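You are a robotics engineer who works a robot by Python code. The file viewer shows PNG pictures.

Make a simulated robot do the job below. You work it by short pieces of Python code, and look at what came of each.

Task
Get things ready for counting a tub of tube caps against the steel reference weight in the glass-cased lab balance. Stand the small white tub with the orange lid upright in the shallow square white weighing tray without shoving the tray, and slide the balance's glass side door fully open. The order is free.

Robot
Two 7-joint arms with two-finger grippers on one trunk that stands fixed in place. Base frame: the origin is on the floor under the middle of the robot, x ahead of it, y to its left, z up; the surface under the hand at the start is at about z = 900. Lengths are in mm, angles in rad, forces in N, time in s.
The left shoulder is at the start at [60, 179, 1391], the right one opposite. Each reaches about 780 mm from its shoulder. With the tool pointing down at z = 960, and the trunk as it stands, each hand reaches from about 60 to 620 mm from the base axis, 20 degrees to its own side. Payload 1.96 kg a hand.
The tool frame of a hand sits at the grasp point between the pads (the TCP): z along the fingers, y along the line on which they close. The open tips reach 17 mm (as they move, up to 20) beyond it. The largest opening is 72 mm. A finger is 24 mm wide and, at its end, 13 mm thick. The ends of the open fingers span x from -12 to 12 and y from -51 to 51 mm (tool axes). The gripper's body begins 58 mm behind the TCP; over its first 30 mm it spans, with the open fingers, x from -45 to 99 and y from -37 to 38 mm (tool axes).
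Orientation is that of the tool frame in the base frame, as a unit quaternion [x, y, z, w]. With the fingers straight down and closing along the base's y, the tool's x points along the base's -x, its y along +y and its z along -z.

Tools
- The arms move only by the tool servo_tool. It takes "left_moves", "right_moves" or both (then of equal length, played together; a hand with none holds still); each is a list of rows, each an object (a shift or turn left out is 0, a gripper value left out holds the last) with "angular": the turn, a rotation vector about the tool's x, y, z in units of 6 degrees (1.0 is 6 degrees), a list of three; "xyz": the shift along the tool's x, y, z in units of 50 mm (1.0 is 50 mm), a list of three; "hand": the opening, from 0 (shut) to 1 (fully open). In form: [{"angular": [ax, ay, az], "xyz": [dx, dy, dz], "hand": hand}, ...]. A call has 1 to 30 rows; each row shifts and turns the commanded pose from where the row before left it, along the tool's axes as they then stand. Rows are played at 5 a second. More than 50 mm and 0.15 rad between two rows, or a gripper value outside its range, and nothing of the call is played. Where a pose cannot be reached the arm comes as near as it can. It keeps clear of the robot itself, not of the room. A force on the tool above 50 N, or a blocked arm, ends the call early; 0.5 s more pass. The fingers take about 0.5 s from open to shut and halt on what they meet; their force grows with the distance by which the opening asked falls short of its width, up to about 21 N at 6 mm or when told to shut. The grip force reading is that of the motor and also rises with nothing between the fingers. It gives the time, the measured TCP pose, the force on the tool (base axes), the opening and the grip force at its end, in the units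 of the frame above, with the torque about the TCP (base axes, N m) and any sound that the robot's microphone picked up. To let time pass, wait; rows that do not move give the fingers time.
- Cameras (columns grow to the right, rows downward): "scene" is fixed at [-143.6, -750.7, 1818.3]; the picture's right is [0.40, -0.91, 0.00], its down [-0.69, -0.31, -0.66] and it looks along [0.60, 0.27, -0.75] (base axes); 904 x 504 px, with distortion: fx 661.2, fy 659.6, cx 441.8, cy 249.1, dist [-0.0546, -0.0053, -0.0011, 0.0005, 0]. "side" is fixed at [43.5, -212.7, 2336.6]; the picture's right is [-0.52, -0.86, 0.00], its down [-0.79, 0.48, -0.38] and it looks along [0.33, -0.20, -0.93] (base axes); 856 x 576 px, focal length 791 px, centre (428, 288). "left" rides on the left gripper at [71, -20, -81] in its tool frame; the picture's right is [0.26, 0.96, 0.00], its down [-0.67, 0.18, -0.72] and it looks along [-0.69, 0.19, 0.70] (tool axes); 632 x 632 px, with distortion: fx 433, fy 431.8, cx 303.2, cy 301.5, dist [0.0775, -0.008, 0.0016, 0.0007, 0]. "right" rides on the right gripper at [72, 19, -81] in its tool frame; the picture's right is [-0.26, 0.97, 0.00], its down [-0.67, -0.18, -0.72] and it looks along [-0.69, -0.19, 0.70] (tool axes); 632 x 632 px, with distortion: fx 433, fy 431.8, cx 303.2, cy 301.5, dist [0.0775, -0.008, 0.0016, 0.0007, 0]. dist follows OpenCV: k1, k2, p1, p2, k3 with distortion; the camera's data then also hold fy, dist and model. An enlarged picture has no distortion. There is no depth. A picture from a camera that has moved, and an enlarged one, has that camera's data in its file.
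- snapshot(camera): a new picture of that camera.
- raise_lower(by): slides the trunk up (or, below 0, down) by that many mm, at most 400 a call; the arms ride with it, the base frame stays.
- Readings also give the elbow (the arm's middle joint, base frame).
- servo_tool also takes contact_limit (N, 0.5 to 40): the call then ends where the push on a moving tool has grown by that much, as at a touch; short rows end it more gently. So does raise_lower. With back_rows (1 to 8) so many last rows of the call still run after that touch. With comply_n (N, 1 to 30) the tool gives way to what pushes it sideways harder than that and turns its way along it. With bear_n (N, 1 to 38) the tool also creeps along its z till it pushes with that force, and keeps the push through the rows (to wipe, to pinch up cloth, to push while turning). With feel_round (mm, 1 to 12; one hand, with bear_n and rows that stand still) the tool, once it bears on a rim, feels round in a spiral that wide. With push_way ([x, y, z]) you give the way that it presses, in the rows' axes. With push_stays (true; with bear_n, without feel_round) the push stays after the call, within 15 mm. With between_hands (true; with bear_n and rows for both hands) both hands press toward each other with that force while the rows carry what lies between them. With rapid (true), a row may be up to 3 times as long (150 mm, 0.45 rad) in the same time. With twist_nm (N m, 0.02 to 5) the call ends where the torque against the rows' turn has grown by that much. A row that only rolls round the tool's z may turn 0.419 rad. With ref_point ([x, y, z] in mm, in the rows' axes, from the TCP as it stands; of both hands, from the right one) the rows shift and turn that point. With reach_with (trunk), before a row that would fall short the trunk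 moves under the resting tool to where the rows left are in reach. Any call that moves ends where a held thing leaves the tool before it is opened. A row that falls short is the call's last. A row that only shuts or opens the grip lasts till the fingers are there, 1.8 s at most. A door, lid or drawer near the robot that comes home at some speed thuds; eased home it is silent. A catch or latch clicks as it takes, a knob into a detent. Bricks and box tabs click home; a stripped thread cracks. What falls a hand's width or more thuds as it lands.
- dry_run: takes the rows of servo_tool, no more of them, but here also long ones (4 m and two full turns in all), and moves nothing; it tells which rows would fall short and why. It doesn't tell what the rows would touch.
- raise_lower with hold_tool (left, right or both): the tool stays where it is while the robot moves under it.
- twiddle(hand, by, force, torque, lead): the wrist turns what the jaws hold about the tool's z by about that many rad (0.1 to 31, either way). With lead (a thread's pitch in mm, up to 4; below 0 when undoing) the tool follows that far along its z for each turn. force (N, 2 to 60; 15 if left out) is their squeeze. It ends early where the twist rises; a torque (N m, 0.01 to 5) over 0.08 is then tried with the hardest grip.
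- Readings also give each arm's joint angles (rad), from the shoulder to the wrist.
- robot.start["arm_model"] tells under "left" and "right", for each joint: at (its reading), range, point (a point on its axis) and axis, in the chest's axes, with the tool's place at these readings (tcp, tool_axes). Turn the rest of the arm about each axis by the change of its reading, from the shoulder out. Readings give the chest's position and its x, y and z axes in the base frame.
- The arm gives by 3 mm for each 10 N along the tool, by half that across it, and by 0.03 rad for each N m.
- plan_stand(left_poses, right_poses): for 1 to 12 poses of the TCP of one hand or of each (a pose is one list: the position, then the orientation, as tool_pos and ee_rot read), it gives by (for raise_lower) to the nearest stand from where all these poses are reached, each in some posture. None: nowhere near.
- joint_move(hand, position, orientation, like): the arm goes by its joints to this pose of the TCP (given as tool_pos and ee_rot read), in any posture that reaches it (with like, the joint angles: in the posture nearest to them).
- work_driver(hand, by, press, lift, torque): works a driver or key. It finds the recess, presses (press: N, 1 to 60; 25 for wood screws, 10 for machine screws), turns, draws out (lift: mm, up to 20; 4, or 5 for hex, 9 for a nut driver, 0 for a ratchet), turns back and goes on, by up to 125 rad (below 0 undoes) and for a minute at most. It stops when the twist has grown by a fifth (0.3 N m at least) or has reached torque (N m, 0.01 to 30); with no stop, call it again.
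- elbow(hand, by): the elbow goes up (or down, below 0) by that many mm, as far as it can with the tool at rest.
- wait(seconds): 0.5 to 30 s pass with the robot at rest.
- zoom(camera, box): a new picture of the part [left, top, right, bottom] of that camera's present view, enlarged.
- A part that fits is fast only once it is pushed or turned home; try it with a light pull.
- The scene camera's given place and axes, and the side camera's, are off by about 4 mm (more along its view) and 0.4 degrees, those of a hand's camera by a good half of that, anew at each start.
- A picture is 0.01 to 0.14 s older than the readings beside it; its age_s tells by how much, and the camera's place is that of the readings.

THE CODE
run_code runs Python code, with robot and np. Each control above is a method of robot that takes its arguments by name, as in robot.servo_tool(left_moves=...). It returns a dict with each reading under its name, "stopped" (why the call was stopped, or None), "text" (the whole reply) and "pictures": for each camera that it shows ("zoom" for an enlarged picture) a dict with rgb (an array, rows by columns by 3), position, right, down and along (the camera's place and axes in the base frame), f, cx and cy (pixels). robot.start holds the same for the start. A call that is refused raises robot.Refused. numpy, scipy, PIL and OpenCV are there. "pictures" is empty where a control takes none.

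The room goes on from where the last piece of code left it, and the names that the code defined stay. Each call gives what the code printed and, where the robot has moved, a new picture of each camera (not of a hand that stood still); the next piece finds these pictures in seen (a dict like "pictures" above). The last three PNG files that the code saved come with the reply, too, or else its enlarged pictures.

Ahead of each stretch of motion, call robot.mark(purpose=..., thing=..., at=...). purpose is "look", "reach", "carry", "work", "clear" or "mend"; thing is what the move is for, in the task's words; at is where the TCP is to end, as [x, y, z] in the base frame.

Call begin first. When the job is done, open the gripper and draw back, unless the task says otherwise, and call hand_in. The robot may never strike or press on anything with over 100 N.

Request:
begin()

```text
The code runs in /workdir/runs/start0.
clock: 0.0
left_tool_pos: [524.2, -11.8, 1206.2]
left_ee_rot: [0.0, 1.0, 0.0, 0.001]
left_ft_force: [-0.9, 1.9, -0.3]
left_torque: [0.03, -0.02, 0.01]
left_opening: 72.2
left_grip_force: 0.1
left_joint angles: [0.103, 0.998, 0.785, 1.347, 2.409, -1.093, -2.354]
left_elbow: [302.0, 178.8, 1518.0]
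right_tool_pos: [70.0, -527.2, 1206.0]
right_ee_rot: [0.0, 1.0, 0.001, -0.001]
right_ft_force: [0.4, -0.1, 0.8]
right_torque: [-0.02, 0.0, 0.01]
right_opening: 72.0
right_grip_force: 0.1
right_joint angles: [1.422, 0.396, -0.138, 2.122, 0.091, 0.628, -1.625]
right_elbow: [76.7, -314.7, 1627.7]
trunk travel left (down, up): [-936.0, 54.0]
chest position: [1.6, -2.3, 1390.5]
chest axes: [[1.0, 0.0, -0.0012], [0.0, 1.0, 0.0014], [0.0012, -0.0014, 1.0]]
at 0 s; pictures: scene, right, left, side
```

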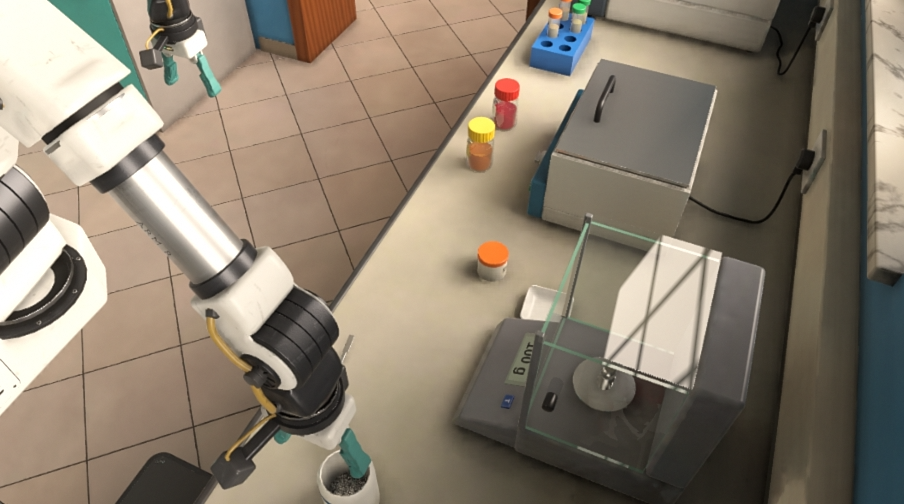

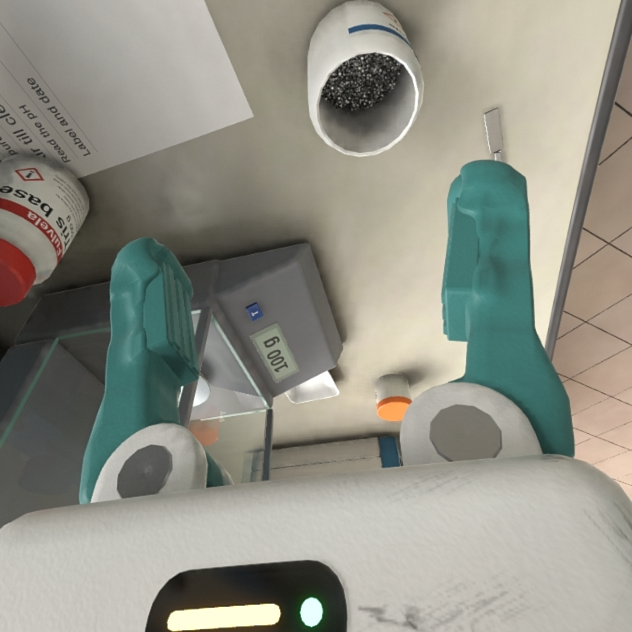

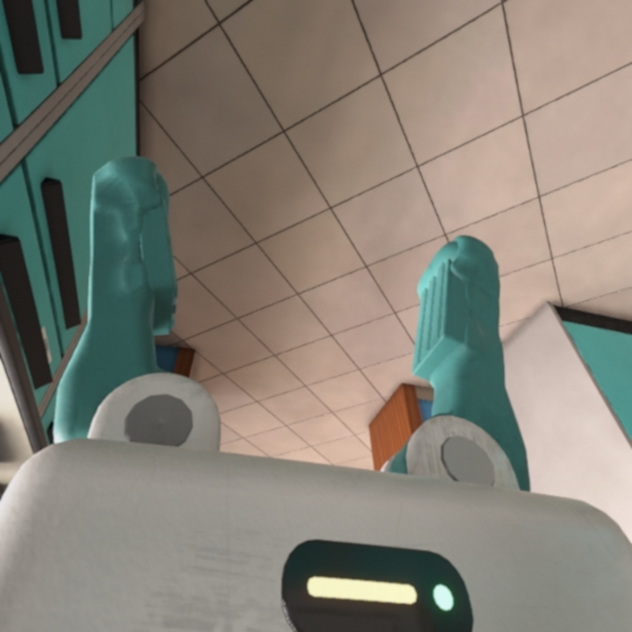

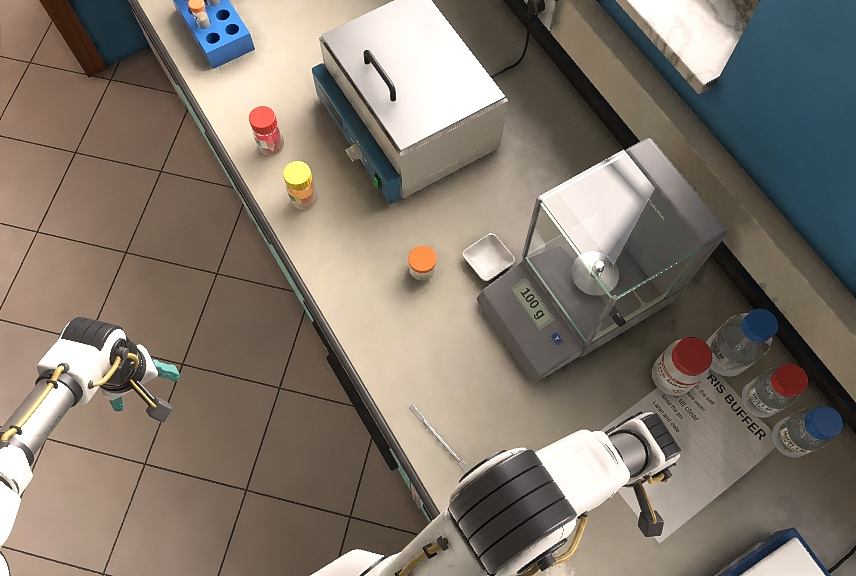

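```python
import numpy as np, cv2
from PIL import Image
S=robot.start
print(S.keys())
for k,p in S['pictures'].items():
    print(k,{a:(b if a!='rgb' else b.shape) for a,b in p.items()})
print(S['arm_model'])
z1=robot.zoom(camera='side',box=[390,210,530,304])
z2=robot.zoom(camera='side',box=[470,130,740,390])
z3=robot.zoom(camera='scene',box=[440,200,790,504])
for i,z in enumerate([z1,z2,z3]):
    p=z['pictures']['zoom']; print({a:(b if a!='rgb' else b.shape) for a,b in p.items()})
    Image.fromarray(p['rgb']).save(f'z{i}.png')
```

```text
dict_keys(['stopped', 'text', 'clock', 'left_tool_pos', 'left_ee_rot', 'left_ft_force', 'left_torque', 'left_opening', 'left_grip_force', 'left_joint angles', 'left_elbow', 'right_tool_pos', 'right_ee_rot', 'right_ft_force', 'right_torque', 'right_opening', 'right_grip_force', 'right_joint angles', 'right_elbow', 'trunk travel left (down, up)', 'chest position', 'chest axes', 'pictures', 'arm_model'])
scene {'position': array([-143.6, -750.7, 1818.3]), 'right': array([ 0.4048, -0.9144,  0.    ]), 'down': array([-0.6901, -0.3055, -0.6561]), 'along': array([ 0.5999,  0.2656, -0.7547]), 'f': 661.2, 'cx': 441.8, 'cy': 249.1, 'fy': 659.6, 'dist': array([-0.0546, -0.0053, -0.0011,  0.0005,  0.    ]), 'model': 'radial', 'age_s': 0.092, 'rgb': (504, 904, 3)}
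right {'position': array([  -4.3, -507.3, 1286.9]), 'right': array([2.609e-01, 9.654e-01, 6.000e-04]), 'down': array([ 0.6758, -0.1832,  0.714 ]), 'along': array([ 0.6894, -0.1859, -0.7001]), 'f': 433.0, 'cx': 303.2, 'cy': 301.5, 'fy': 431.8, 'dist': array([ 0.0775, -0.008 ,  0.0016,  0.0007,  0.    ]), 'model': 'radial', 'age_s': 0.083, 'rgb': (632, 632, 3)}
left {'position': array([ 452.3,  -30.4, 1288.3]), 'right': array([-2.612e-01,  9.653e-01,  1.000e-04]), 'down': array([0.6745, 0.1825, 0.7154]), 'along': array([ 0.6905,  0.1869, -0.6988]), 'f': 433.0, 'cx': 303.2, 'cy': 301.5, 'fy': 431.8, 'dist': array([ 0.0775, -0.008 ,  0.0016,  0.0007,  0.    ]), 'model': 'radial', 'age_s': 0.089, 'rgb': (632, 632, 3)}
side {'position': array([  43.5, -212.7, 2336.6]), 'right': array([-0.5176, -0.8556,  0.    ]), 'down': array([-0.7915,  0.4788, -0.3799]), 'along': array([ 0.3251, -0.1967, -0.925 ]), 'f': 791.3, 'cx': 428.0, 'cy': 288.0, 'age_s': 0.084, 'rgb': (576, 856, 3)}
{'left': {'at': [0.10315, 0.99903, 0.7861, 1.3467, 2.40768, -1.09293, -2.35497], 'range': [[-2.25147, 2.25147], [-0.31416, 2.70526], [-2.56563, 2.56563], [0.03491, 2.56563], [-2.86234, 2.86234], [-2.00713, 0.95993], [-3.00197, 3.00197]], 'point': [[58.4, 180.4, -99.8], [58.3, 180.5, 0.2], [126.0, 187.6, 44.1], [299.6, 181.1, 126.0], [387.2, 126.1, 103.0], [521.0, -7.9, 5.6], [521.1, -8.1, -64.4]], 'axis': [[-0.0012, 0.0014, 1.0], [-0.1029, 0.9947, -0.0015], [-0.8359, -0.0873, -0.542], [0.3088, 0.7414, -0.5958], [-0.6282, 0.6293, 0.4575], [-0.7076, -0.7066, 0.0003], [-0.0017, 0.0021, 1.0]], 'slides': [False, False, False, False, False, False, False], 'tcp': [521.3, -8.3, -182.4], 'tool_axes': [[-1.0, -0.0006, -0.0017], [-0.0005, 1.0, -0.0021], [0.0017, -0.0021, -1.0]]}, 'right': {'at': [1.42332, 0.39549, -0.13858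, 2.12197, 0.09093, 0.62919, -1.62473], 'range': [[-2.25147, 2.25147], [-0.31416, 2.70526], [-2.56563, 2.56563], [0.03491, 2.56563], [-2.86234, 2.86234], [-2.00713, 0.95993], [-3.00197, 3.00197]], 'point': [[58.4, -176.7, -99.3], [58.3, -176.6, 0.7], [62.8, -207.4, 75.5], [73.2, -311.1, 236.8], [71.8, -398.0, 176.2], [65.2, -523.4, 4.3], [65.3, -523.5, -65.7]], 'axis': [[0.0012, -0.0014, -1.0], [0.9891, 0.147, 0.001], [0.0555, -0.3798, 0.9234], [0.9985, 0.0194, -0.052], [-0.0306, -0.589, -0.8075], [0.9985, -0.054, 0.0015], [0.0014, -0.0018, -1.0]], 'slides': [False, False, False, False, False, False, False], 'tcp': [65.5, -523.8, -183.7], 'tool_axes': [[-1.0, 0.0, -0.0014], [0.0, 1.0, -0.0018], [0.0014, -0.0018, -1.0]]}}
{'position': array([  43.5, -212.7, 2336.6]), 'right': array([-0.5176, -0.8556,  0.    ]), 'down': array([-0.7915,  0.4788, -0.3799]), 'along': array([ 0.3251, -0.1967, -0.925 ]), 'f': 4838.1, 'cx': 232.3, 'cy': 477.5, 'age_s': 0.084, 'rgb': (576, 856, 3)}
{'position': array([  43.5, -212.7, 2336.6]), 'right': array([-0.5176, -0.8556,  0.    ]), 'down': array([-0.7915,  0.4788, -0.3799]), 'along': array([ 0.3251, -0.1967, -0.925 ]), 'f': 1753.0, 'cx': 35.9, 'cy': 350.0, 'age_s': 0.084, 'rgb': (576, 856, 3)}
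{'position': array([-143.6, -750.7, 1818.3]), 'right': array([ 0.4048, -0.9144,  0.    ]), 'down': array([-0.6901, -0.3055, -0.6561]), 'along': array([ 0.5999,  0.2656, -0.7547]), 'f': 1071.7, 'cx': 163.9, 'cy': 80.7, 'age_s': 0.092, 'rgb': (506, 904, 3)}
at 0 s; pictures: z0.png, z1.png, z2.png
```

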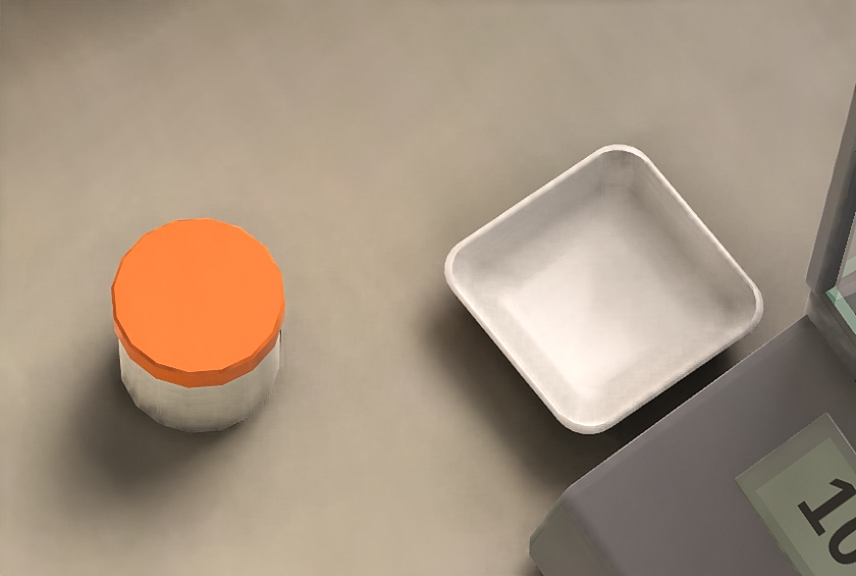

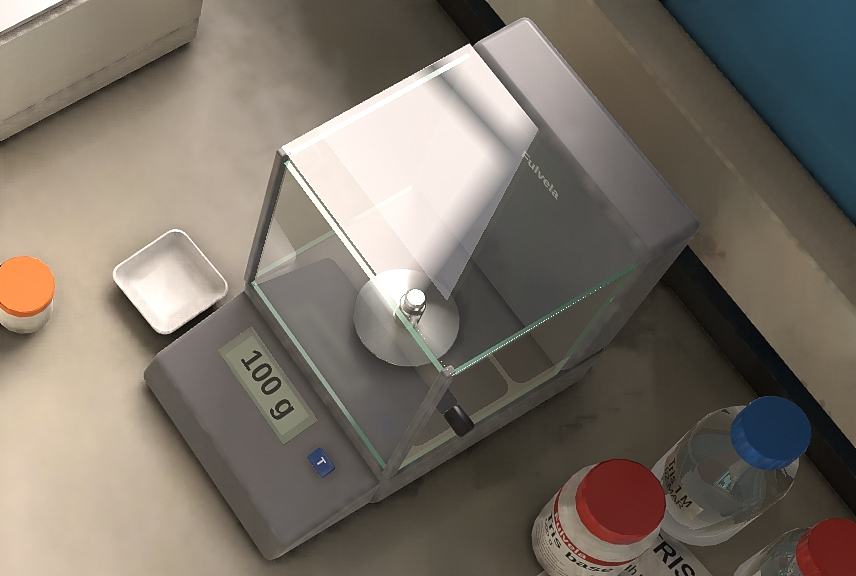

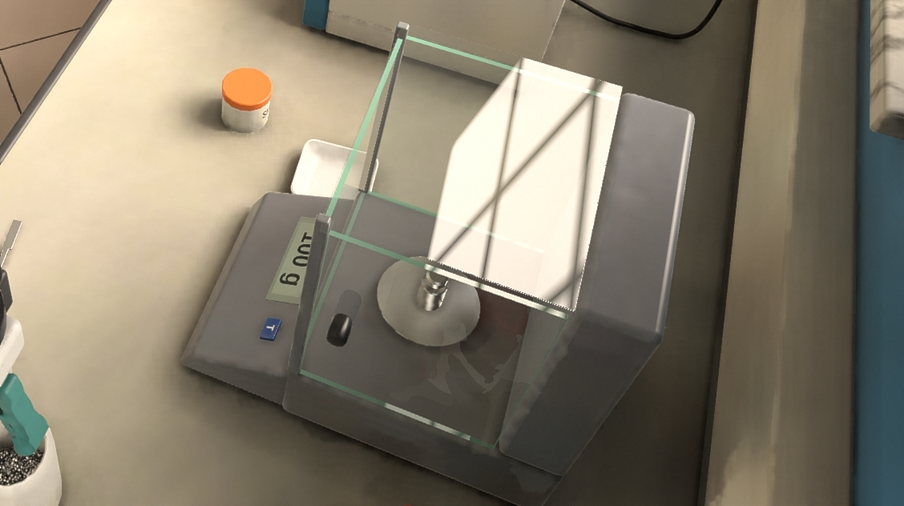

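```python
Z={}
def zm(name,cam,box):
    p=robot.zoom(camera=cam,box=box)['pictures']['zoom']; Z[name]=p
    Image.fromarray(p['rgb']).save(name+'.png'); return p
Z['a']=z1['pictures']['zoom'];Z['b']=z2['pictures']['zoom'];Z['c']=z3['pictures']['zoom']
def ray(p,u,v):
    if 'dist' in p and p['dist'] is not None:
        K=np.array([[p['f'],0,p['cx']],[0,p.get('fy',p['f']),p['cy']],[0,0,1]])
        x,y=cv2.undistortPoints(np.array([[[u,v]]],float),K,np.array(p['dist'],float))[0,0]
    else:
        x=(u-p['cx'])/p['f'];y=(v-p['cy'])/p.get('fy',p['f'])
    d=x*np.array(p['right'])+y*np.array(p['down'])+np.array(p['along'])
    return np.array(p['position'],float),d/np.linalg.norm(d)
def onz(p,u,v,z):
    o,d=ray(p,u,v);return o+d*(z-o[2])/d[2]
def tri(*obs):
    A=np.zeros((3,3));b=np.zeros(3);R=[]
    for p,u,v in obs:
        o,d=ray(p,u,v);M=np.eye(3)-np.outer(d,d);A+=M;b+=M@o;R.append((o,M))
    X=np.linalg.solve(A,b);return X.round(1),[round(np.linalg.norm(M@(X-o)),1) for o,M in R]
def proj(p,X):
    X=np.atleast_2d(X)-np.array(p['position'])
    c=np.stack([X@np.array(p['right']),X@np.array(p['down']),X@np.array(p['along'])],1)
    K=np.array([[p['f'],0,p['cx']],[0,p.get('fy',p['f']),p['cy']],[0,0,1]])
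    d=np.array(p['dist'],float) if 'dist' in p else np.zeros(5)
    return cv2.projectPoints(c.astype(float),np.zeros(3),np.zeros(3),K,d)[0][:,0]
zm('d','scene',[455,230,615,330])
zm('e','scene',[490,330,650,460])
zm('f','side',[560,270,700,370])
```

```text
at 0 s; pictures: d.png, e.png, f.png
```

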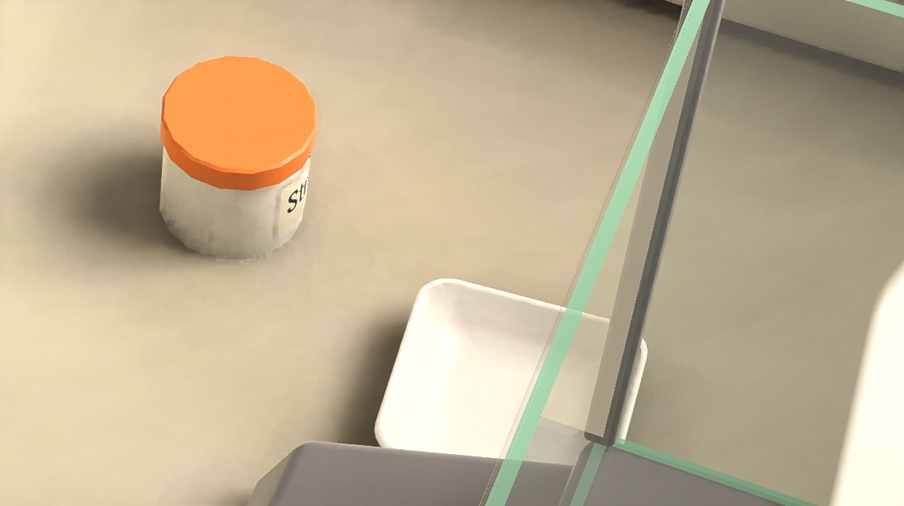

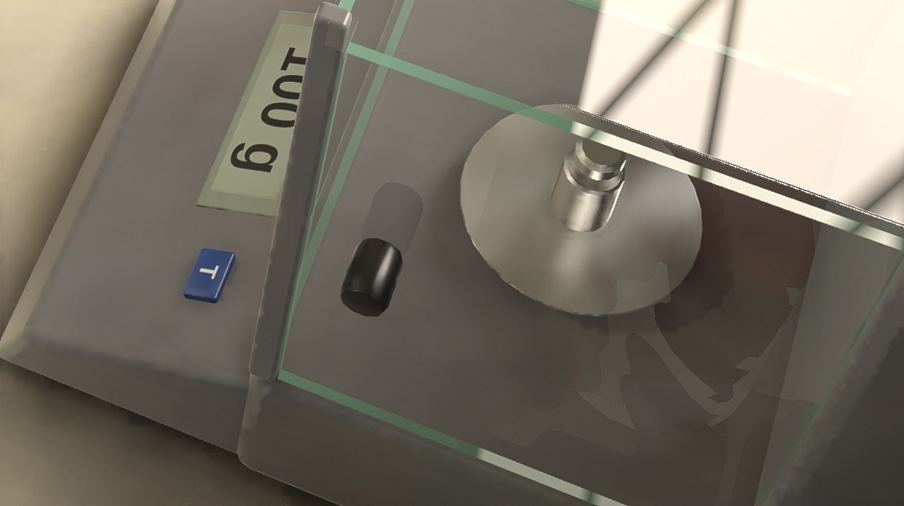

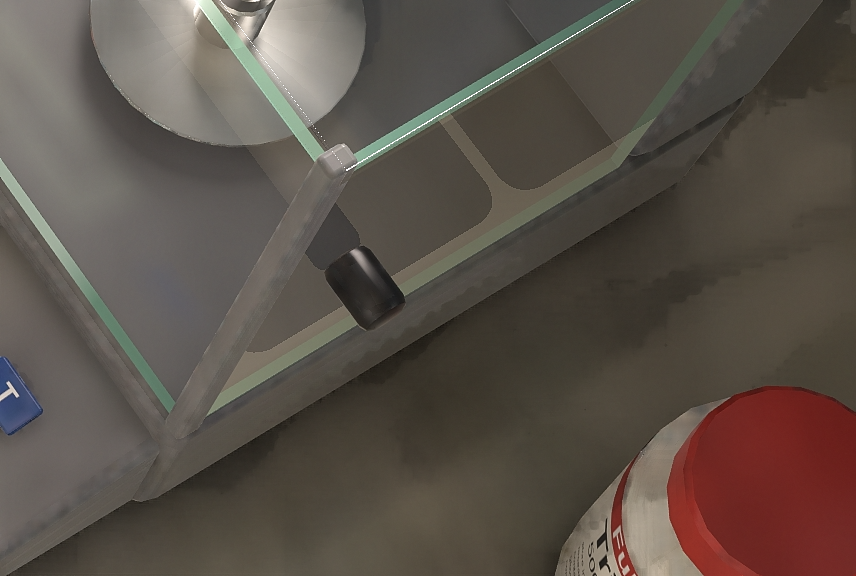

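```python
a,b,c,d,e,f=[Z[k] for k in 'abcdef']
P=S['pictures']
print('lid top',tri((a,198,295),(d,239,113)))
print('lid top+hand',tri((a,198,295),(d,239,113),(P['right'],394,410)))
print('peg center',tri((f,365,288),(e,372,277)))
print('peg root',tri((f,343,257),(e,381,252)))
print('peg tip',tri((f,387,316),(e,365,297)))
print('post near top',tri((f,337,158),(e,333,14)))
print('post far top',tri((b,283,152),(c,402,26)))
print('T button',tri((b,321,461),(c,270,328),(P['right'],254,311)),tri((b,321,461),(c,270,328)))
print('door bottom front',tri((f,205,415),(e,281,376)))
print('door bottom rear',tri((f,617,165),(c,497,446)))
print('door top rear',tri((b,638,266),(c,571,316)))
print('house near rear top',tri((b,697,226),(c,662,338)))
print('house far rear top',tri((b,527,19),(c,692,113)))
print('weight top',tri((b,415,298),(e,600,150)))
print('tray corner',tri((a,447,266),(d,432,283)))
print('tray corner2',tri((a,620,146),(d,645,343)))
print('tray corner3',tri((a,585,433),(d,378,440)))
for z in (900,915,920):
  print(z,[onz(a,u,v,z).round(1) for u,v in [(445,268),(620,145),(762,308),(585,434)]])
print('tris lid',tri((P['side'],691,355),(P['right'],0,270)))
zm('g','right',[260,350,440,440])
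zm('h','right',[0,200,300,500])
zm('i','side',[620,270,856,480])
```

```text
lid top (array([ 589.4, -529.3,  939.6]), [np.float64(5.0), np.float64(5.0)])
lid top+hand (array([ 586.5, -528.6,  946.2]), [np.float64(4.8), np.float64(6.1), np.float64(2.3)])
peg center (array([ 262.9, -717.2, 1094.6]), [np.float64(3.4), np.float64(3.4)])
peg root (array([ 273.7, -717.5, 1093.4]), [np.float64(4.0), np.float64(4.0)])
peg tip (array([ 252.8, -717. , 1097.6]), [np.float64(2.5), np.float64(2.5)])
post near top (array([ 276.4, -686.8, 1206.7]), [np.float64(3.6), np.float64(3.6)])
post far top (array([ 479.4, -686.5, 1202.8]), [np.float64(4.0), np.float64(4.0)])
T button (array([ 317.4, -652.6,  958.8]), [np.float64(4.5), np.float64(4.6), np.float64(2.3)]) (array([ 317.1, -653.7,  957.6]), [np.float64(4.4), np.float64(4.4)])
door bottom front (array([ 274. , -694.2,  985. ]), [np.float64(3.6), np.float64(3.6)])
door bottom rear (array([ 275.8, -856.5,  985.1]), [np.float64(1.9), np.float64(1.9)])
door top rear (array([ 274.5, -855.3, 1197.6]), [np.float64(2.5), np.float64(2.5)])
house near rear top (array([ 276.9, -908.7, 1204. ]), [np.float64(1.6), np.float64(1.6)])
house far rear top (array([ 478.7, -908.3, 1203.2]), [np.float64(4.0), np.float64(4.0)])
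weight top (array([ 377.8, -773.8, 1033.9]), [np.float64(4.1), np.float64(4.1)])
tray corner (array([ 568.3, -610.5,  909.9]), [np.float64(4.9), np.float64(4.9)])
tray corner2 (array([ 578.8, -684.6,  902.4]), [np.float64(4.7), np.float64(4.7)])
tray corner3 (array([ 494.4, -615.9,  915. ]), [np.float64(4.5), np.float64(4.5)])
900 [array([ 575.8, -616. ,  900. ]), array([ 583.7, -689.2,  900. ]), array([ 510.2, -696.7,  900. ]), array([ 502.6, -623.3,  900. ])]
915 [array([ 570.2, -611.8,  915. ]), array([ 578.1, -684.3,  915. ]), array([ 505.3, -691.6,  915. ]), array([ 497.8, -619. ,  915. ])]
920 [array([ 568.4, -610.4,  920. ]), array([ 576.2, -682.6,  920. ]), array([ 503.7, -690. ,  920. ]), array([ 496.2, -617.5,  920. ])]
tris lid (array([ 166.8, -822. , 1005. ]), [np.float64(4.9), np.float64(4.9)])
at 0 s; pictures: g.png, h.png, i.png
```

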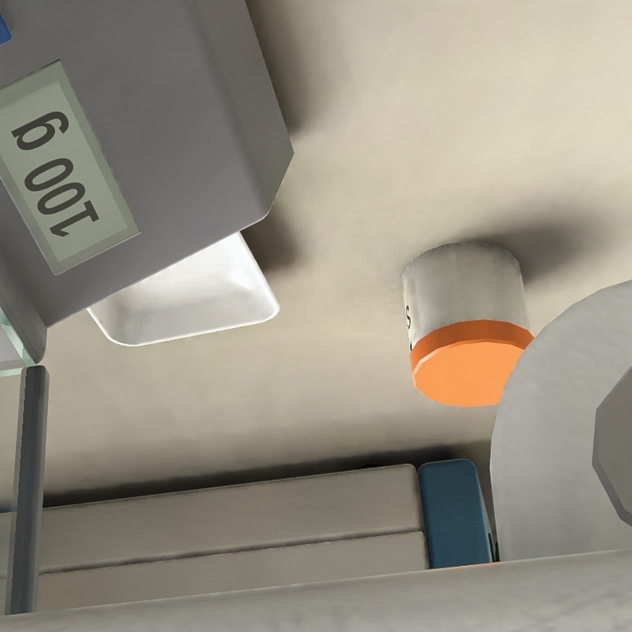

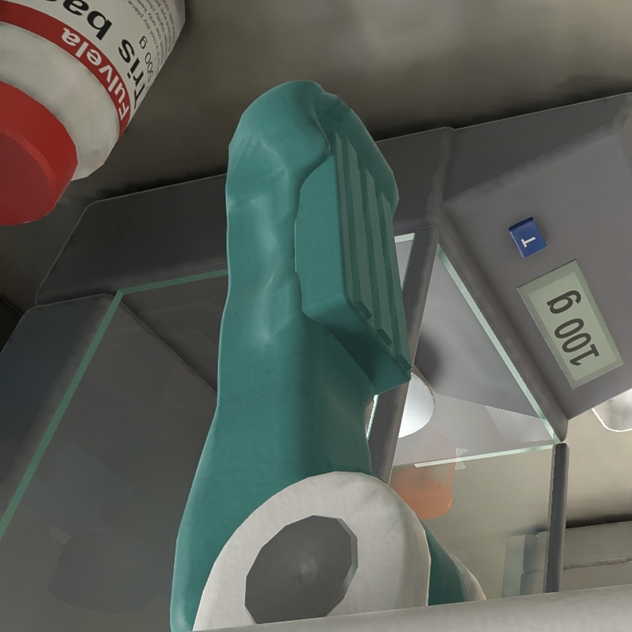

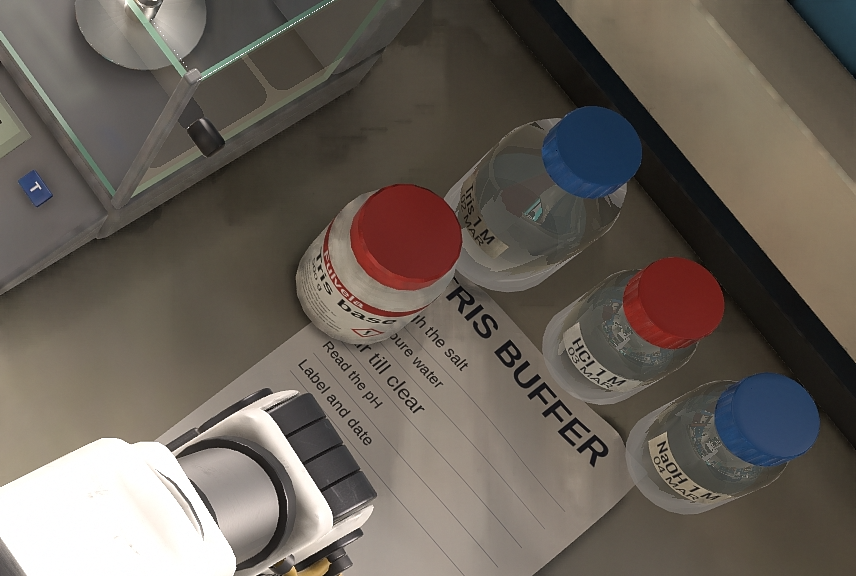

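```python
zm('j','side',[470,260,610,354])
zm('k','scene',[440,325,600,415])
zm('l','right',[225,285,335,395])
```

```text
at 0 s; pictures: j.png, k.png, l.png
```

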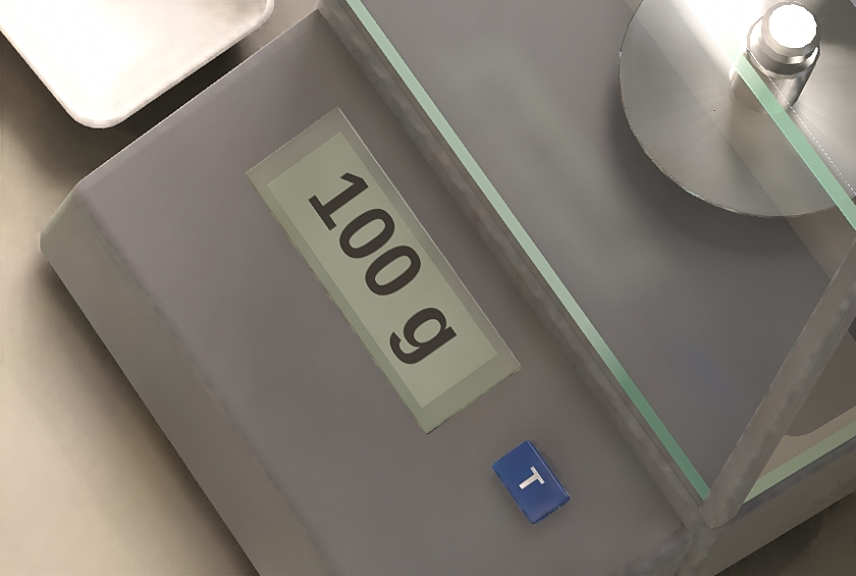

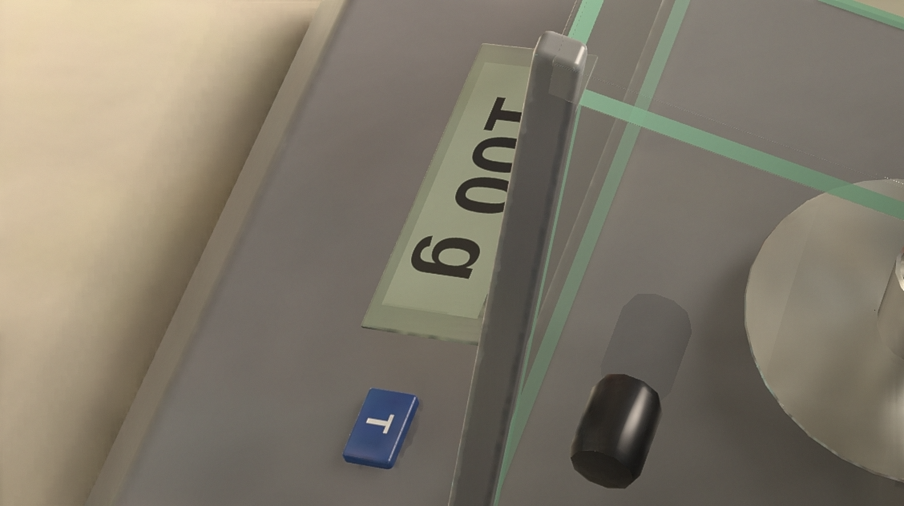

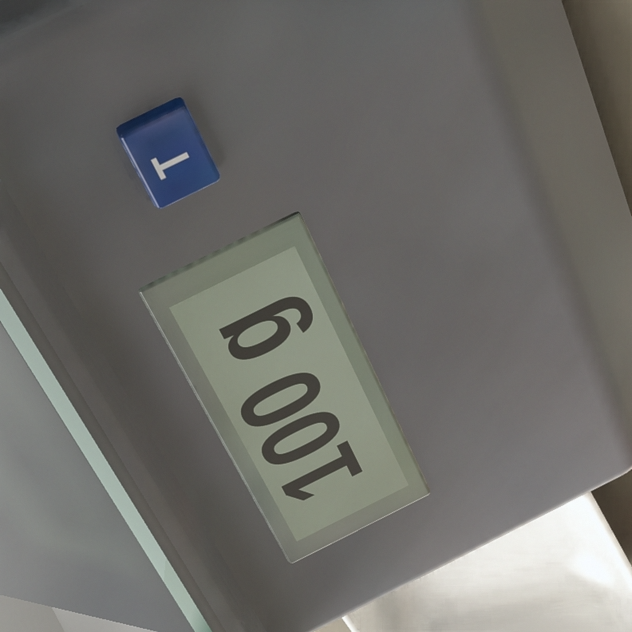

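```python
zm('m','side',[370,385,510,479])
zm('n','scene',[270,315,430,405])
zm('o','right',[440,80,550,190])
```

```text
at 0 s; pictures: m.png, n.png, o.png
```

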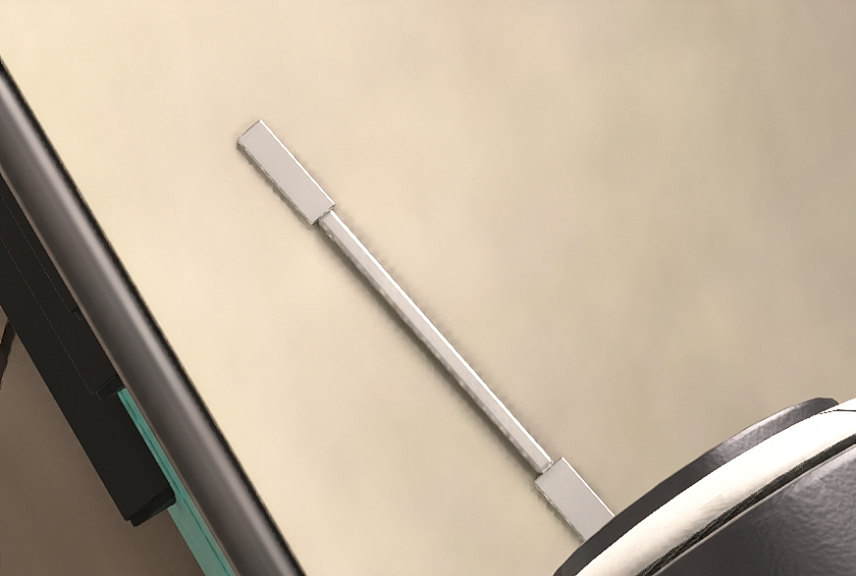

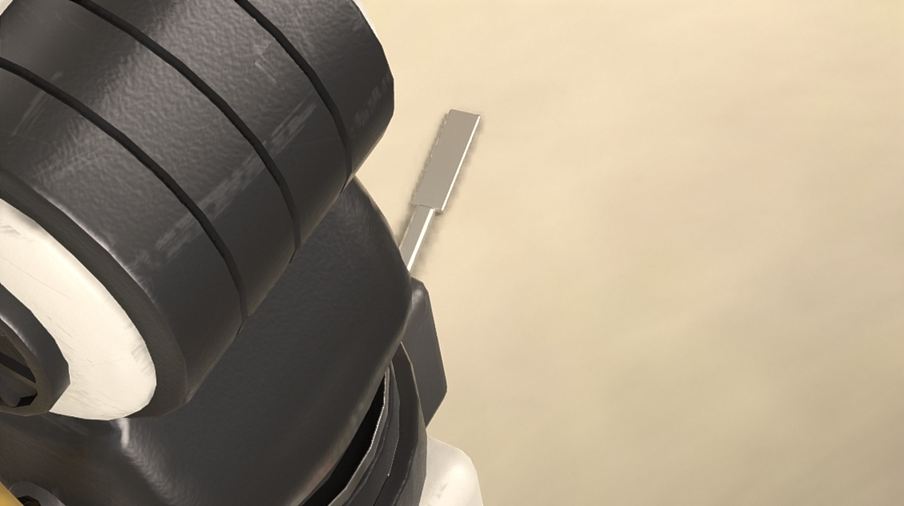

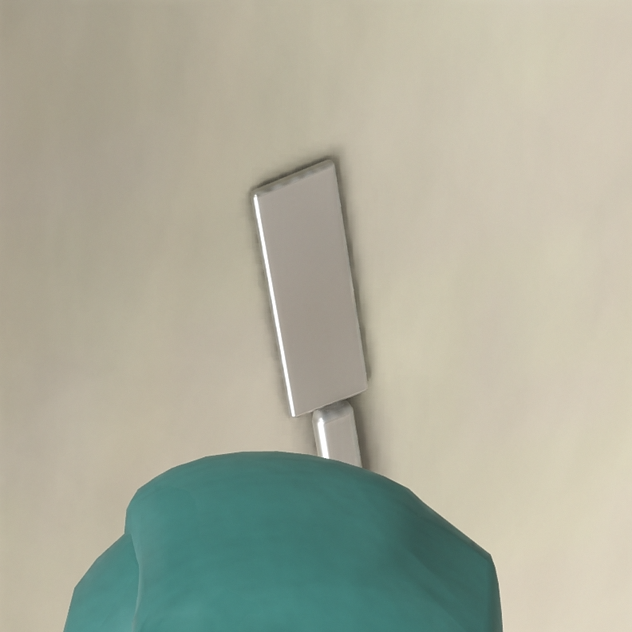

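```python
zm('p','side',[240,60,520,248])
zm('q','scene',[440,60,760,240])
zm('r','right',[240,360,400,520])
```

```text
at 0 s; pictures: p.png, q.png, r.png
```

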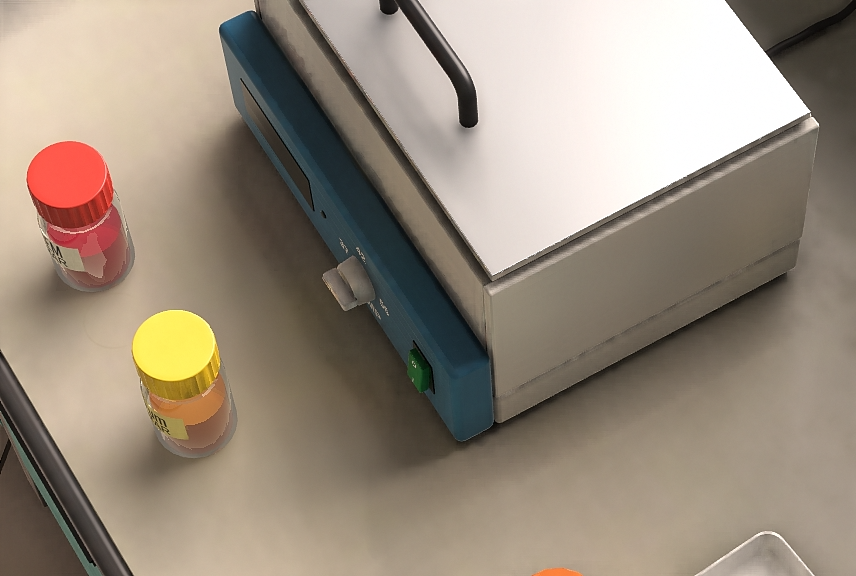

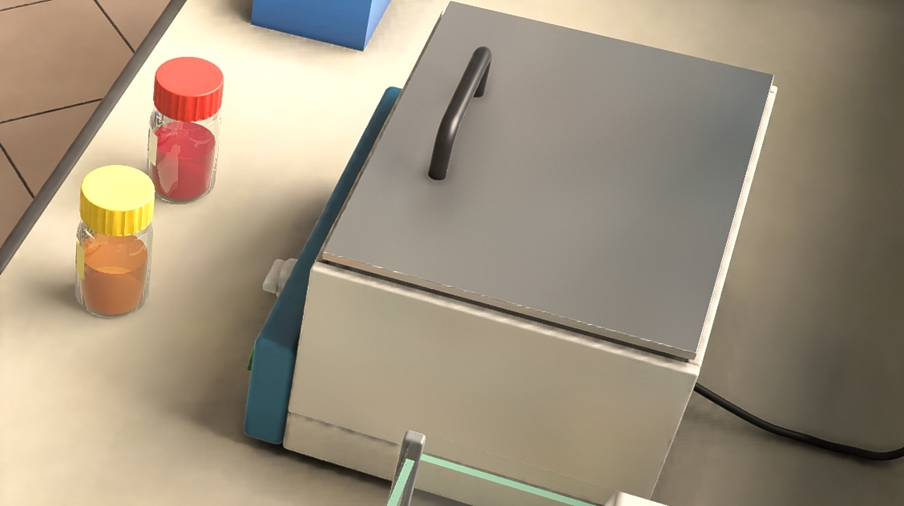

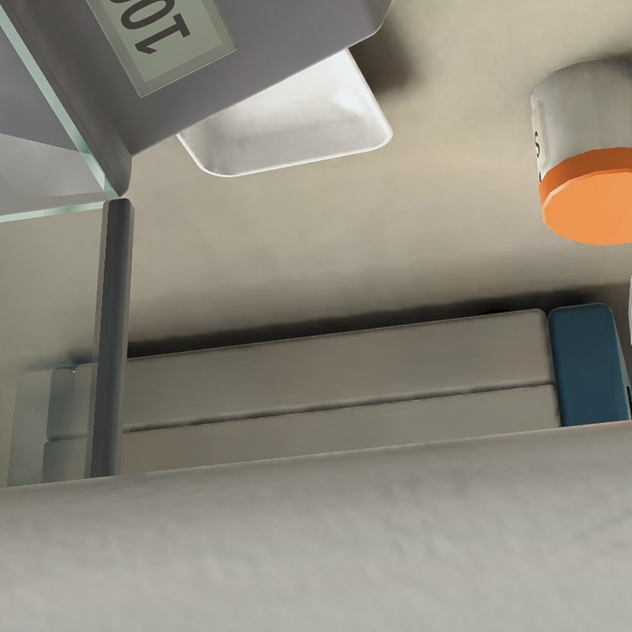

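```python
from scipy.spatial.transform import Rotation as Ro, Slerp
from scipy.optimize import least_squares
np.set_printoptions(suppress=True,precision=3,linewidth=150)
CAM=dict(a='side',b='side',c='scene',d='scene',e='scene',f='side',g='right',h='right',i='side',j='side',k='scene',l='right',m='side',n='scene',o='right',p='side',q='scene',r='right')
for k in ('side','scene','right'): Z[k+'0']=P[k]; CAM[k+'0']=k
def zm(name,cam,box):
    p=robot.zoom(camera=cam,box=box)['pictures']['zoom']; Z[name]=p; CAM[name]=cam
    Image.fromarray(p['rgb']).save(name+'.png'); return p
OFF={k:np.zeros(6) for k in ('side','scene','right')}
def C(name,off=None):
    p=dict(Z[name]); o=(off or OFF)[CAM[name]]
    M=np.stack([p['right'],p['down'],p['along']],1)
    p['position']=np.array(p['position'])+M@o[:3]
    M=M@Ro.from_rotvec(np.radians(o[3:])).as_matrix()
    p['right'],p['down'],p['along']=M.T
    return p
OBS={
 'T':[('j',538,474),('k',390,424),('l',158,168)],
 'lcd1':[('j',247,172),('k',482,43),('l',429,493)],
 'lcd2':[('j',427,433),('k',361,325),('l',299,214)],
 'lcd3':[('j',338,107),('l',292,563)],
 'lcd4':[('j',521,369),('l',139,292)],
 'sp1':[('m',249,131),('n',465,112)],
 'sp2':[('m',324,214),('n',427,207)],
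 'sp3':[('m',549,469),('o',330,402)],
 'lid':[('a',198.5,295),('d',239,113),('g',473,372)],
 'post':[('f',337,158),('k',562,46)],
 'post2':[('b',283,152),('q',415,437)],
 'bath1':[('p',493,276),('q',323,253)],
 'bath2':[('p',810,112),('q',695,352)],
 'ylid':[('p',174,348),('q',117,187)],
 'rlid':[('p',67,175),('q',189,76)],
}
ZPRI={'sp1':(903,2),'sp2':(903,2),'sp3':(903,2)}
def ba():
    names=list(OBS)
    X0=np.array([tri(*[(C(n),u,v) for n,u,v in OBS[k]])[0] for k in names])
    def fun(x):
        off={k:x[6*i:6*i+6] for i,k in enumerate(('side','scene','right'))}
        cs={n:C(n,off) for k in names for n,_,_ in OBS[k]}
        X=x[18:].reshape(-1,3);r=[]
        for k,Xk in zip(names,X):
            for n,u,v in OBS[k]:
                o,d=ray(cs[n],u,v);w=Xk-o;r+=list((w-d*(d@w))/0.5)
            if k in ZPRI:r.append((Xk[2]-ZPRI[k][0])/ZPRI[k][1])
        r+=list(off['side']/[3,3,5,.3,.3,.3])+list(off['scene']/[3,3,5,.3,.3,.3])+list(off['right']/[1.7,1.7,2.8,.17,.17,.17])
        return np.array(r)
    s=least_squares(fun,np.r_[OFF['side'],OFF['scene'],OFF['right'],X0.ravel()])
    for i,k in enumerate(('side','scene','right')): OFF[k]=s.x[6*i:6*i+6]; print(k,OFF[k])
    for k in names: print(k,T(*OBS[k]))
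def T(*obs):
    X,r=tri(*[(C(n),u,v) for n,u,v in obs]);return X,[float(a) for a in r]
ba()
print('peg center',T(('f',365,288),('k',616,431)))
print('peg tip',T(('f',388,316),('k',603,468)))
print('door bottom front',T(('f',205,415),('e',281,376)))
print('door bottom rear',T(('f',617,165),('c',497,446)))
print('door top rear',T(('b',638,266),('c',571,316)))
print('house near rear top',T(('b',697,226),('c',662,338)))
print('front corner',T(('j',80,185),('d',303,443),('g',266,217)))
print('tray c1',T(('a',451,252),('d',432,283),('g',276,316)))
for z in (1020,1040,1060,1080,1100): print(z,onz(C('i'),410,229,z),onz(C('i'),597,147,z),onz(C('i'),678,296,z),onz(C('i'),773,415,z))
print('bases',onz(C('i'),362,282,900),onz(C('i'),503,232,900),onz(C('i'),598,352,900),onz(C('i'),683,460,900))
```

```text
side [-0.309 -1.116  2.186 -0.208 -0.1    0.08 ]
scene [-2.444 -1.173 -1.753  0.376  0.123  0.101]
right [-0.683 -0.19   0.271 -0.014  0.056 -0.102]
T (array([ 317.2, -651.6,  965.1]), [0.1, 0.1, 0.1])
lcd1 (array([ 446. , -633.8,  955. ]), [0.4, 0.2, 0.3])
lcd2 (array([ 347.1, -633.5,  955.2]), [0.1, 0.1, 0.2])
lcd3 (array([ 445.7, -665.5,  968.5]), [0.2, 0.2])
lcd4 (array([ 346.1, -665.1,  969.3]), [0.3, 0.3])
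sp1 (array([ 360.4, -363.6,  902.6]), [0.3, 0.3])
sp2 (array([ 326.7, -369.7,  902.7]), [0.0, 0.0])
sp3 (array([ 227.5, -386.8,  903.5]), [0.2, 0.2])
lid (array([ 586.7, -525.8,  949.8]), [0.2, 0.4, 0.5])
post (array([ 276.5, -682.6, 1211.4]), [0.1, 0.1])
post2 (array([ 477.8, -682.7, 1209.6]), [0.5, 0.5])
bath1 (array([ 741.4, -574.4, 1082.5]), [0.5, 0.5])
bath2 (array([ 740.6, -801.8, 1084.4]), [0.0, 0.0])
ylid (array([ 844.9, -398.9, 1004.2]), [0.5, 0.5])
rlid (array([ 996.5, -399.2, 1002.5]), [0.2, 0.2])
peg center (array([ 263. , -712.5, 1099.3]), [0.0, 0.0])
peg tip (array([ 252.5, -712.6, 1100.6]), [0.1, 0.1])
door bottom front (array([ 274.2, -689.4,  990.5]), [0.2, 0.2])
door bottom rear (array([ 275.7, -850.9,  990.4]), [2.0, 2.0])
door top rear (array([ 274.2, -850.5, 1201.4]), [0.9, 0.9])
house near rear top (array([ 276.4, -903.7, 1207.9]), [1.9, 1.9])
front corner (array([ 474.1, -591.7,  936.4]), [1.3, 0.9, 0.7])
tray c1 (array([ 567.2, -606.9,  921.1]), [2.7, 2.0, 1.4])
1020 [ 160.281 -817.919 1020.   ] [ 141.489 -954.83  1020.   ] [  39.011 -933.547 1020.   ] [ -48.582 -933.178 1020.   ]
1040 [ 158.532 -808.725 1040.   ] [ 140.025 -943.553 1040.   ] [  39.106 -922.594 1040.   ] [ -47.155 -922.231 1040.   ]
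1060 [ 156.782 -799.531 1060.   ] [ 138.562 -932.277 1060.   ] [  39.201 -911.641 1060.   ] [ -45.727 -911.283 1060.   ]
1080 [ 155.033 -790.337 1080.   ] [ 137.098 -921.    1080.   ] [  39.296 -900.688 1080.   ] [ -44.3   -900.336 1080.   ]
1100 [ 153.284 -781.143 1100.   ] [ 135.634 -909.724 1100.   ] [  39.391 -889.735 1100.   ] [ -42.873 -889.389 1100.   ]
bases [ 157.902 -821.377  900.   ] [ 135.833 -926.515  900.   ] [  36.552 -927.197  900.   ] [ -49.074 -927.503  900.   ]
at 0 s; pictures: none, as the robot has not moved
```

```python
AM=S['arm_model']['right']
q0=np.array(AM['at']);RNG=np.array(AM['range']);PT=np.array(AM['point']);AX=np.array(AM['axis']);AX/=np.linalg.norm(AX,axis=1)[:,None]
CH=np.array(S['chest position']);CA=np.array(S['chest axes']).T
def fk(q,dz=0):
    R=np.eye(3);t=np.zeros(3);pts=[]
    for i in range(7):
        pts.append(R@PT[i]+t)
        Ri=Ro.from_rotvec(AX[i]*(q[i]-q0[i])).as_matrix()
        t=t+R@(PT[i]-Ri@PT[i]);R=R@Ri
    p=R@np.array(AM['tcp'])+t;Rt=R@np.array(AM['tool_axes']).T
    o=CH+[0,0,dz]
    return CA@p+o,CA@Rt,np.array(pts)@CA.T+o
print(fk(q0)[0],fk(q0)[2])
def ik(p,R,dz,qi,w=0.3):
    def f(q):
        pp,RR,_=fk(q,dz)
        return np.r_[pp-p,200*Ro.from_matrix(R.T@RR).as_rotvec(),w*(q-qi)]
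    s=least_squares(f,np.clip(qi,RNG[:,0]+.06,RNG[:,1]-.06),bounds=(RNG[:,0]+.05,RNG[:,1]-.05),max_nfev=60)
    return s.x,np.linalg.norm(s.fun[:6])
def Rdoor(a,p):
    a,p=np.radians([a,p]);z=np.array([np.sin(a),-np.cos(a)*np.cos(p),-np.cos(a)*np.sin(p)]);x=np.array([-np.cos(a),-np.sin(a)*np.cos(p),-np.sin(a)*np.sin(p)])
    return np.stack([x,np.cross(z,x),z],1)
def Rtub(h,t,up=1):
    h,t=np.radians([h,t]);u=np.array([np.cos(h),np.sin(h),0]);k=np.array([0,0,1.])
    z=u*np.sin(t)-k*np.cos(t);x=up*(u*np.cos(t)+k*np.sin(t))
    return np.stack([x,np.cross(z,x),z],1)
SH=fk(q0)[2][1]
for q4 in (0.035,0.3,0.5,0.7,1.0):
    q=q0.copy();q[3]=q4;pp=fk(q)[2];print(q4,np.linalg.norm(pp[5]-pp[1]))
def wd(p,R,dz): return round(float(np.linalg.norm(np.array(p)-188*R[:,2]-SH-[0,0,dz])))
for dz in (-150,-200,-250):
  print('dz',dz)
  for a_ in (30,40,50):
    print(' door',a_,[(p_,wd([251,-875,1100],Rdoor(a_,p_),dz)) for p_ in (0,10,20,30)])
  for h in (-40,-50,-60,-70):
    print(' tray',h,[(t,wd([537,-649,944],Rtub(h,t),dz)) for t in (40,45,50,55,60,65)])
```

```text
[  66.88  -525.843 1205.988] [[  59.881 -178.861 1290.883]
 [  59.901 -178.901 1390.883]
 [  64.491 -209.806 1465.634]
 [  75.084 -313.732 1626.777]
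 [  73.611 -400.547 1566.057]
 [  66.805 -525.706 1393.989]
 [  66.821 -525.708 1323.989]]
0.035 584.0931740824567
0.3 586.7925954856796
0.5 582.0506551046029
0.7 571.5251550324714
1.0 545.1426548745546
dz -150
 door 30 [(0, 560), (10, 556), (20, 558), (30, 567)]
 door 40 [(0, 574), (10, 571), (20, 573), (30, 580)]
 door 50 [(0, 594), (10, 591), (20, 593), (30, 599)]
 tray -40 [(40, 570), (45, 562), (50, 555), (55, 550), (60, 547), (65, 545)]
 tray -50 [(40, 570), (45, 562), (50, 555), (55, 550), (60, 547), (65, 546)]
 tray -60 [(40, 575), (45, 567), (50, 561), (55, 556), (60, 553), (65, 552)]
 tray -70 [(40, 583), (45, 576), (50, 571), (55, 567), (60, 565), (65, 565)]
dz -200
 door 30 [(0, 550), (10, 548), (20, 553), (30, 564)]
 door 40 [(0, 564), (10, 563), (20, 567), (30, 576)]
 door 50 [(0, 584), (10, 583), (20, 587), (30, 594)]
 tray -40 [(40, 559), (45, 549), (50, 541), (55, 535), (60, 530), (65, 527)]
 tray -50 [(40, 559), (45, 550), (50, 541), (55, 535), (60, 530), (65, 528)]
 tray -60 [(40, 564), (45, 555), (50, 547), (55, 541), (60, 537), (65, 534)]
 tray -70 [(40, 572), (45, 564), (50, 558), (55, 553), (60, 549), (65, 547)]
dz -250
 door 30 [(0, 544), (10, 545), (20, 552), (30, 565)]
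 door 40 [(0, 558), (10, 559), (20, 565), (30, 577)]
 door 50 [(0, 579), (10, 579), (20, 584), (30, 594)]
 tray -40 [(40, 552), (45, 541), (50, 532), (55, 524), (60, 518), (65, 514)]
 tray -50 [(40, 552), (45, 541), (50, 532), (55, 524), (60, 518), (65, 514)]
 tray -60 [(40, 557), (45, 547), (50, 538), (55, 530), (60, 525), (65, 521)]
 tray -70 [(40, 566), (45, 556), (50, 549), (55, 542), (60, 537), (65, 534)]
at 0 s; pictures: none, as the robot has not moved
```

```python
cur=dict(S)
def pose(r=None):
    r=r or cur
    return np.array(r['right_tool_pos'],float),Ro.from_quat(r['right_ee_rot']).as_matrix()
def seg(A,B,n):
    sl=Slerp([0,1],Ro.from_matrix([A[1],B[1]]))
    return [(np.array(A[0])*(1-s)+np.array(B[0])*s,sl(s).as_matrix()) for s in np.linspace(0,1,n+1)[1:]]
def sim(way,q,show=3):
    A=way[0]
    for B in way[1:]:
        n=9
        for i,(p,R) in enumerate(seg(A[:2],B[:2],n)):
            dz=A[2]+(B[2]-A[2])*(i+1)/n
            q,e=ik(p,R,dz,q,w=3)
            if (i+1)%show==0: print(p.round(),round(dz),q.round(2),round(e,1),fk(q,dz)[2][3].round())
        print();A=B
    return q
Rd=Rdoor(35,15);Rt=Rtub(-55,50)
p0,R0=pose()
way=[(p0,R0,0),([205,-650,1117],Rd,0),([205,-650,1117],Rd,-200),([251,-712,1100],Rd,-200),([251,-865,1100],Rd,-200),([215,-800,1110],Rd,-200),([230,-600,1100],Rdoor(35,35),-200),([530,-460,1030],Rt,-200),([587,-526,944],Rt,-200),([537,-649,944],Rt,-200)]
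sim(way,q0.copy())
def pq(p,R): return list(map(float,p))+list(map(float,Ro.from_matrix(R).as_quat()))
print(robot.plan_stand(right_poses=[pq(w[0],w[1]) for w in way[2:]])['text'])
```

```text
[ 115. -568. 1176.] 0 [ 1.9   0.51  0.4   2.24  0.22  0.02 -1.93] 0.1 [  22. -335. 1611.]
[ 160. -609. 1147.] 0 [ 2.17  0.95  0.67  2.19 -0.25 -0.55 -1.95] 0.0 [ -56. -384. 1527.]
[ 205. -650. 1117.] 0 [ 2.14  1.39  0.64  1.89 -0.81 -0.89 -1.91] 0.0 [ -68. -418. 1411.]

[ 205. -650. 1117.] -67 [ 2.2   1.19  0.73  2.04 -0.71 -0.84 -1.9 ] 0.0 [ -74. -403. 1402.]
[ 205. -650. 1117.] -133 [ 2.2   0.91  0.77  2.15 -0.62 -0.8  -1.77] 0.0 [ -55. -378. 1403.]
[ 205. -650. 1117.] -200 [ 2.2   0.62  0.8   2.21 -0.61 -0.74 -1.53] 0.0 [ -25. -337. 1396.]

[ 220. -671. 1111.] -200 [ 2.12  0.69  0.78  2.11 -0.57 -0.7  -1.57] 0.0 [ -20. -355. 1383.]
[ 236. -691. 1106.] -200 [ 2.05  0.76  0.76  2.01 -0.54 -0.67 -1.6 ] 0.0 [ -13. -371. 1369.]
[ 251. -712. 1100.] -200 [ 1.98  0.83  0.74  1.9  -0.52 -0.63 -1.62] 0.0 [  -5. -387. 1354.]

[ 251. -763. 1100.] -200 [ 1.94  0.96  0.74  1.66 -0.63 -0.5  -1.56] 0.0 [  -4. -407. 1325.]
[ 251. -814. 1100.] -200 [ 1.91  1.12  0.8   1.37 -0.83 -0.34 -1.45] 0.0 [  -1. -426. 1286.]
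[ 251. -865. 1100.] -200 [ 1.81  1.3   0.85  0.99 -1.46 -0.21 -0.9 ] 0.3 [  22. -444. 1241.]

[ 239. -843. 1103.] -200 [ 1.88  1.2   0.82  1.19 -1.17 -0.27 -1.15] 0.0 [   3. -434. 1266.]
[ 227. -822. 1107.] -200 [ 1.94  1.11  0.78  1.35 -1.02 -0.34 -1.25] 0.0 [  -8. -423. 1290.]
[ 215. -800. 1110.] -200 [ 1.99  1.02  0.76  1.49 -0.94 -0.4  -1.3 ] 0.0 [ -18. -411. 1310.]

[ 220. -733. 1107.] -200 [ 2.05  0.81  0.74  1.81 -0.74 -0.44 -1.34] 0.0 [ -17. -379. 1358.]
[ 225. -667. 1103.] -200 [ 2.11  0.62  0.78  2.08 -0.64 -0.46 -1.3 ] 0.0 [ -10. -344. 1395.]
[ 230. -600. 1100.] -200 [ 2.2   0.44  0.88  2.31 -0.59 -0.46 -1.2 ] 0.0 [   2. -305. 1425.]

[ 330. -553. 1077.] -200 [ 1.54  0.39  0.56  2.29 -0.08 -0.47 -2.  ] 0.1 [  83. -308. 1429.]
[ 430. -507. 1053.] -200 [ 0.83  0.48  0.18  2.12  0.53 -0.42 -2.89] 0.1 [ 168. -289. 1415.]
[ 530. -460. 1030.] -200 [-0.23  0.89 -0.79  1.78  0.64 -0.03 -2.95] 0.1 [ 285. -151. 1342.]

[ 549. -482. 1001.] -200 [-0.12  1.01 -0.72  1.63  0.64 -0.03 -2.94] 0.0 [ 303. -173. 1312.]
[ 568. -504.  973.] -200 [-0.03  1.15 -0.7   1.45  0.66  0.   -2.92] 0.0 [ 318. -193. 1277.]
[ 587. -526.  944.] -200 [ 0.04  1.31 -0.73  1.24  0.69  0.06 -2.88] 0.0 [ 326. -212. 1235.]

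[ 570. -567.  944.] -200 [ 0.2   1.28 -0.61  1.19  0.6   0.03 -2.95] 0.0 [ 317. -251. 1241.]
[ 554. -608.  944.] -200 [ 0.36  1.28 -0.5   1.12  0.45  0.02 -2.95] 0.0 [ 304. -289. 1240.]
[ 537. -649.  944.] -200 [ 0.52  1.3  -0.4   1.01  0.31  0.04 -2.95] 0.0 [ 286. -324. 1232.]

by: -300.0
at 0 s; pictures: scene, side
```

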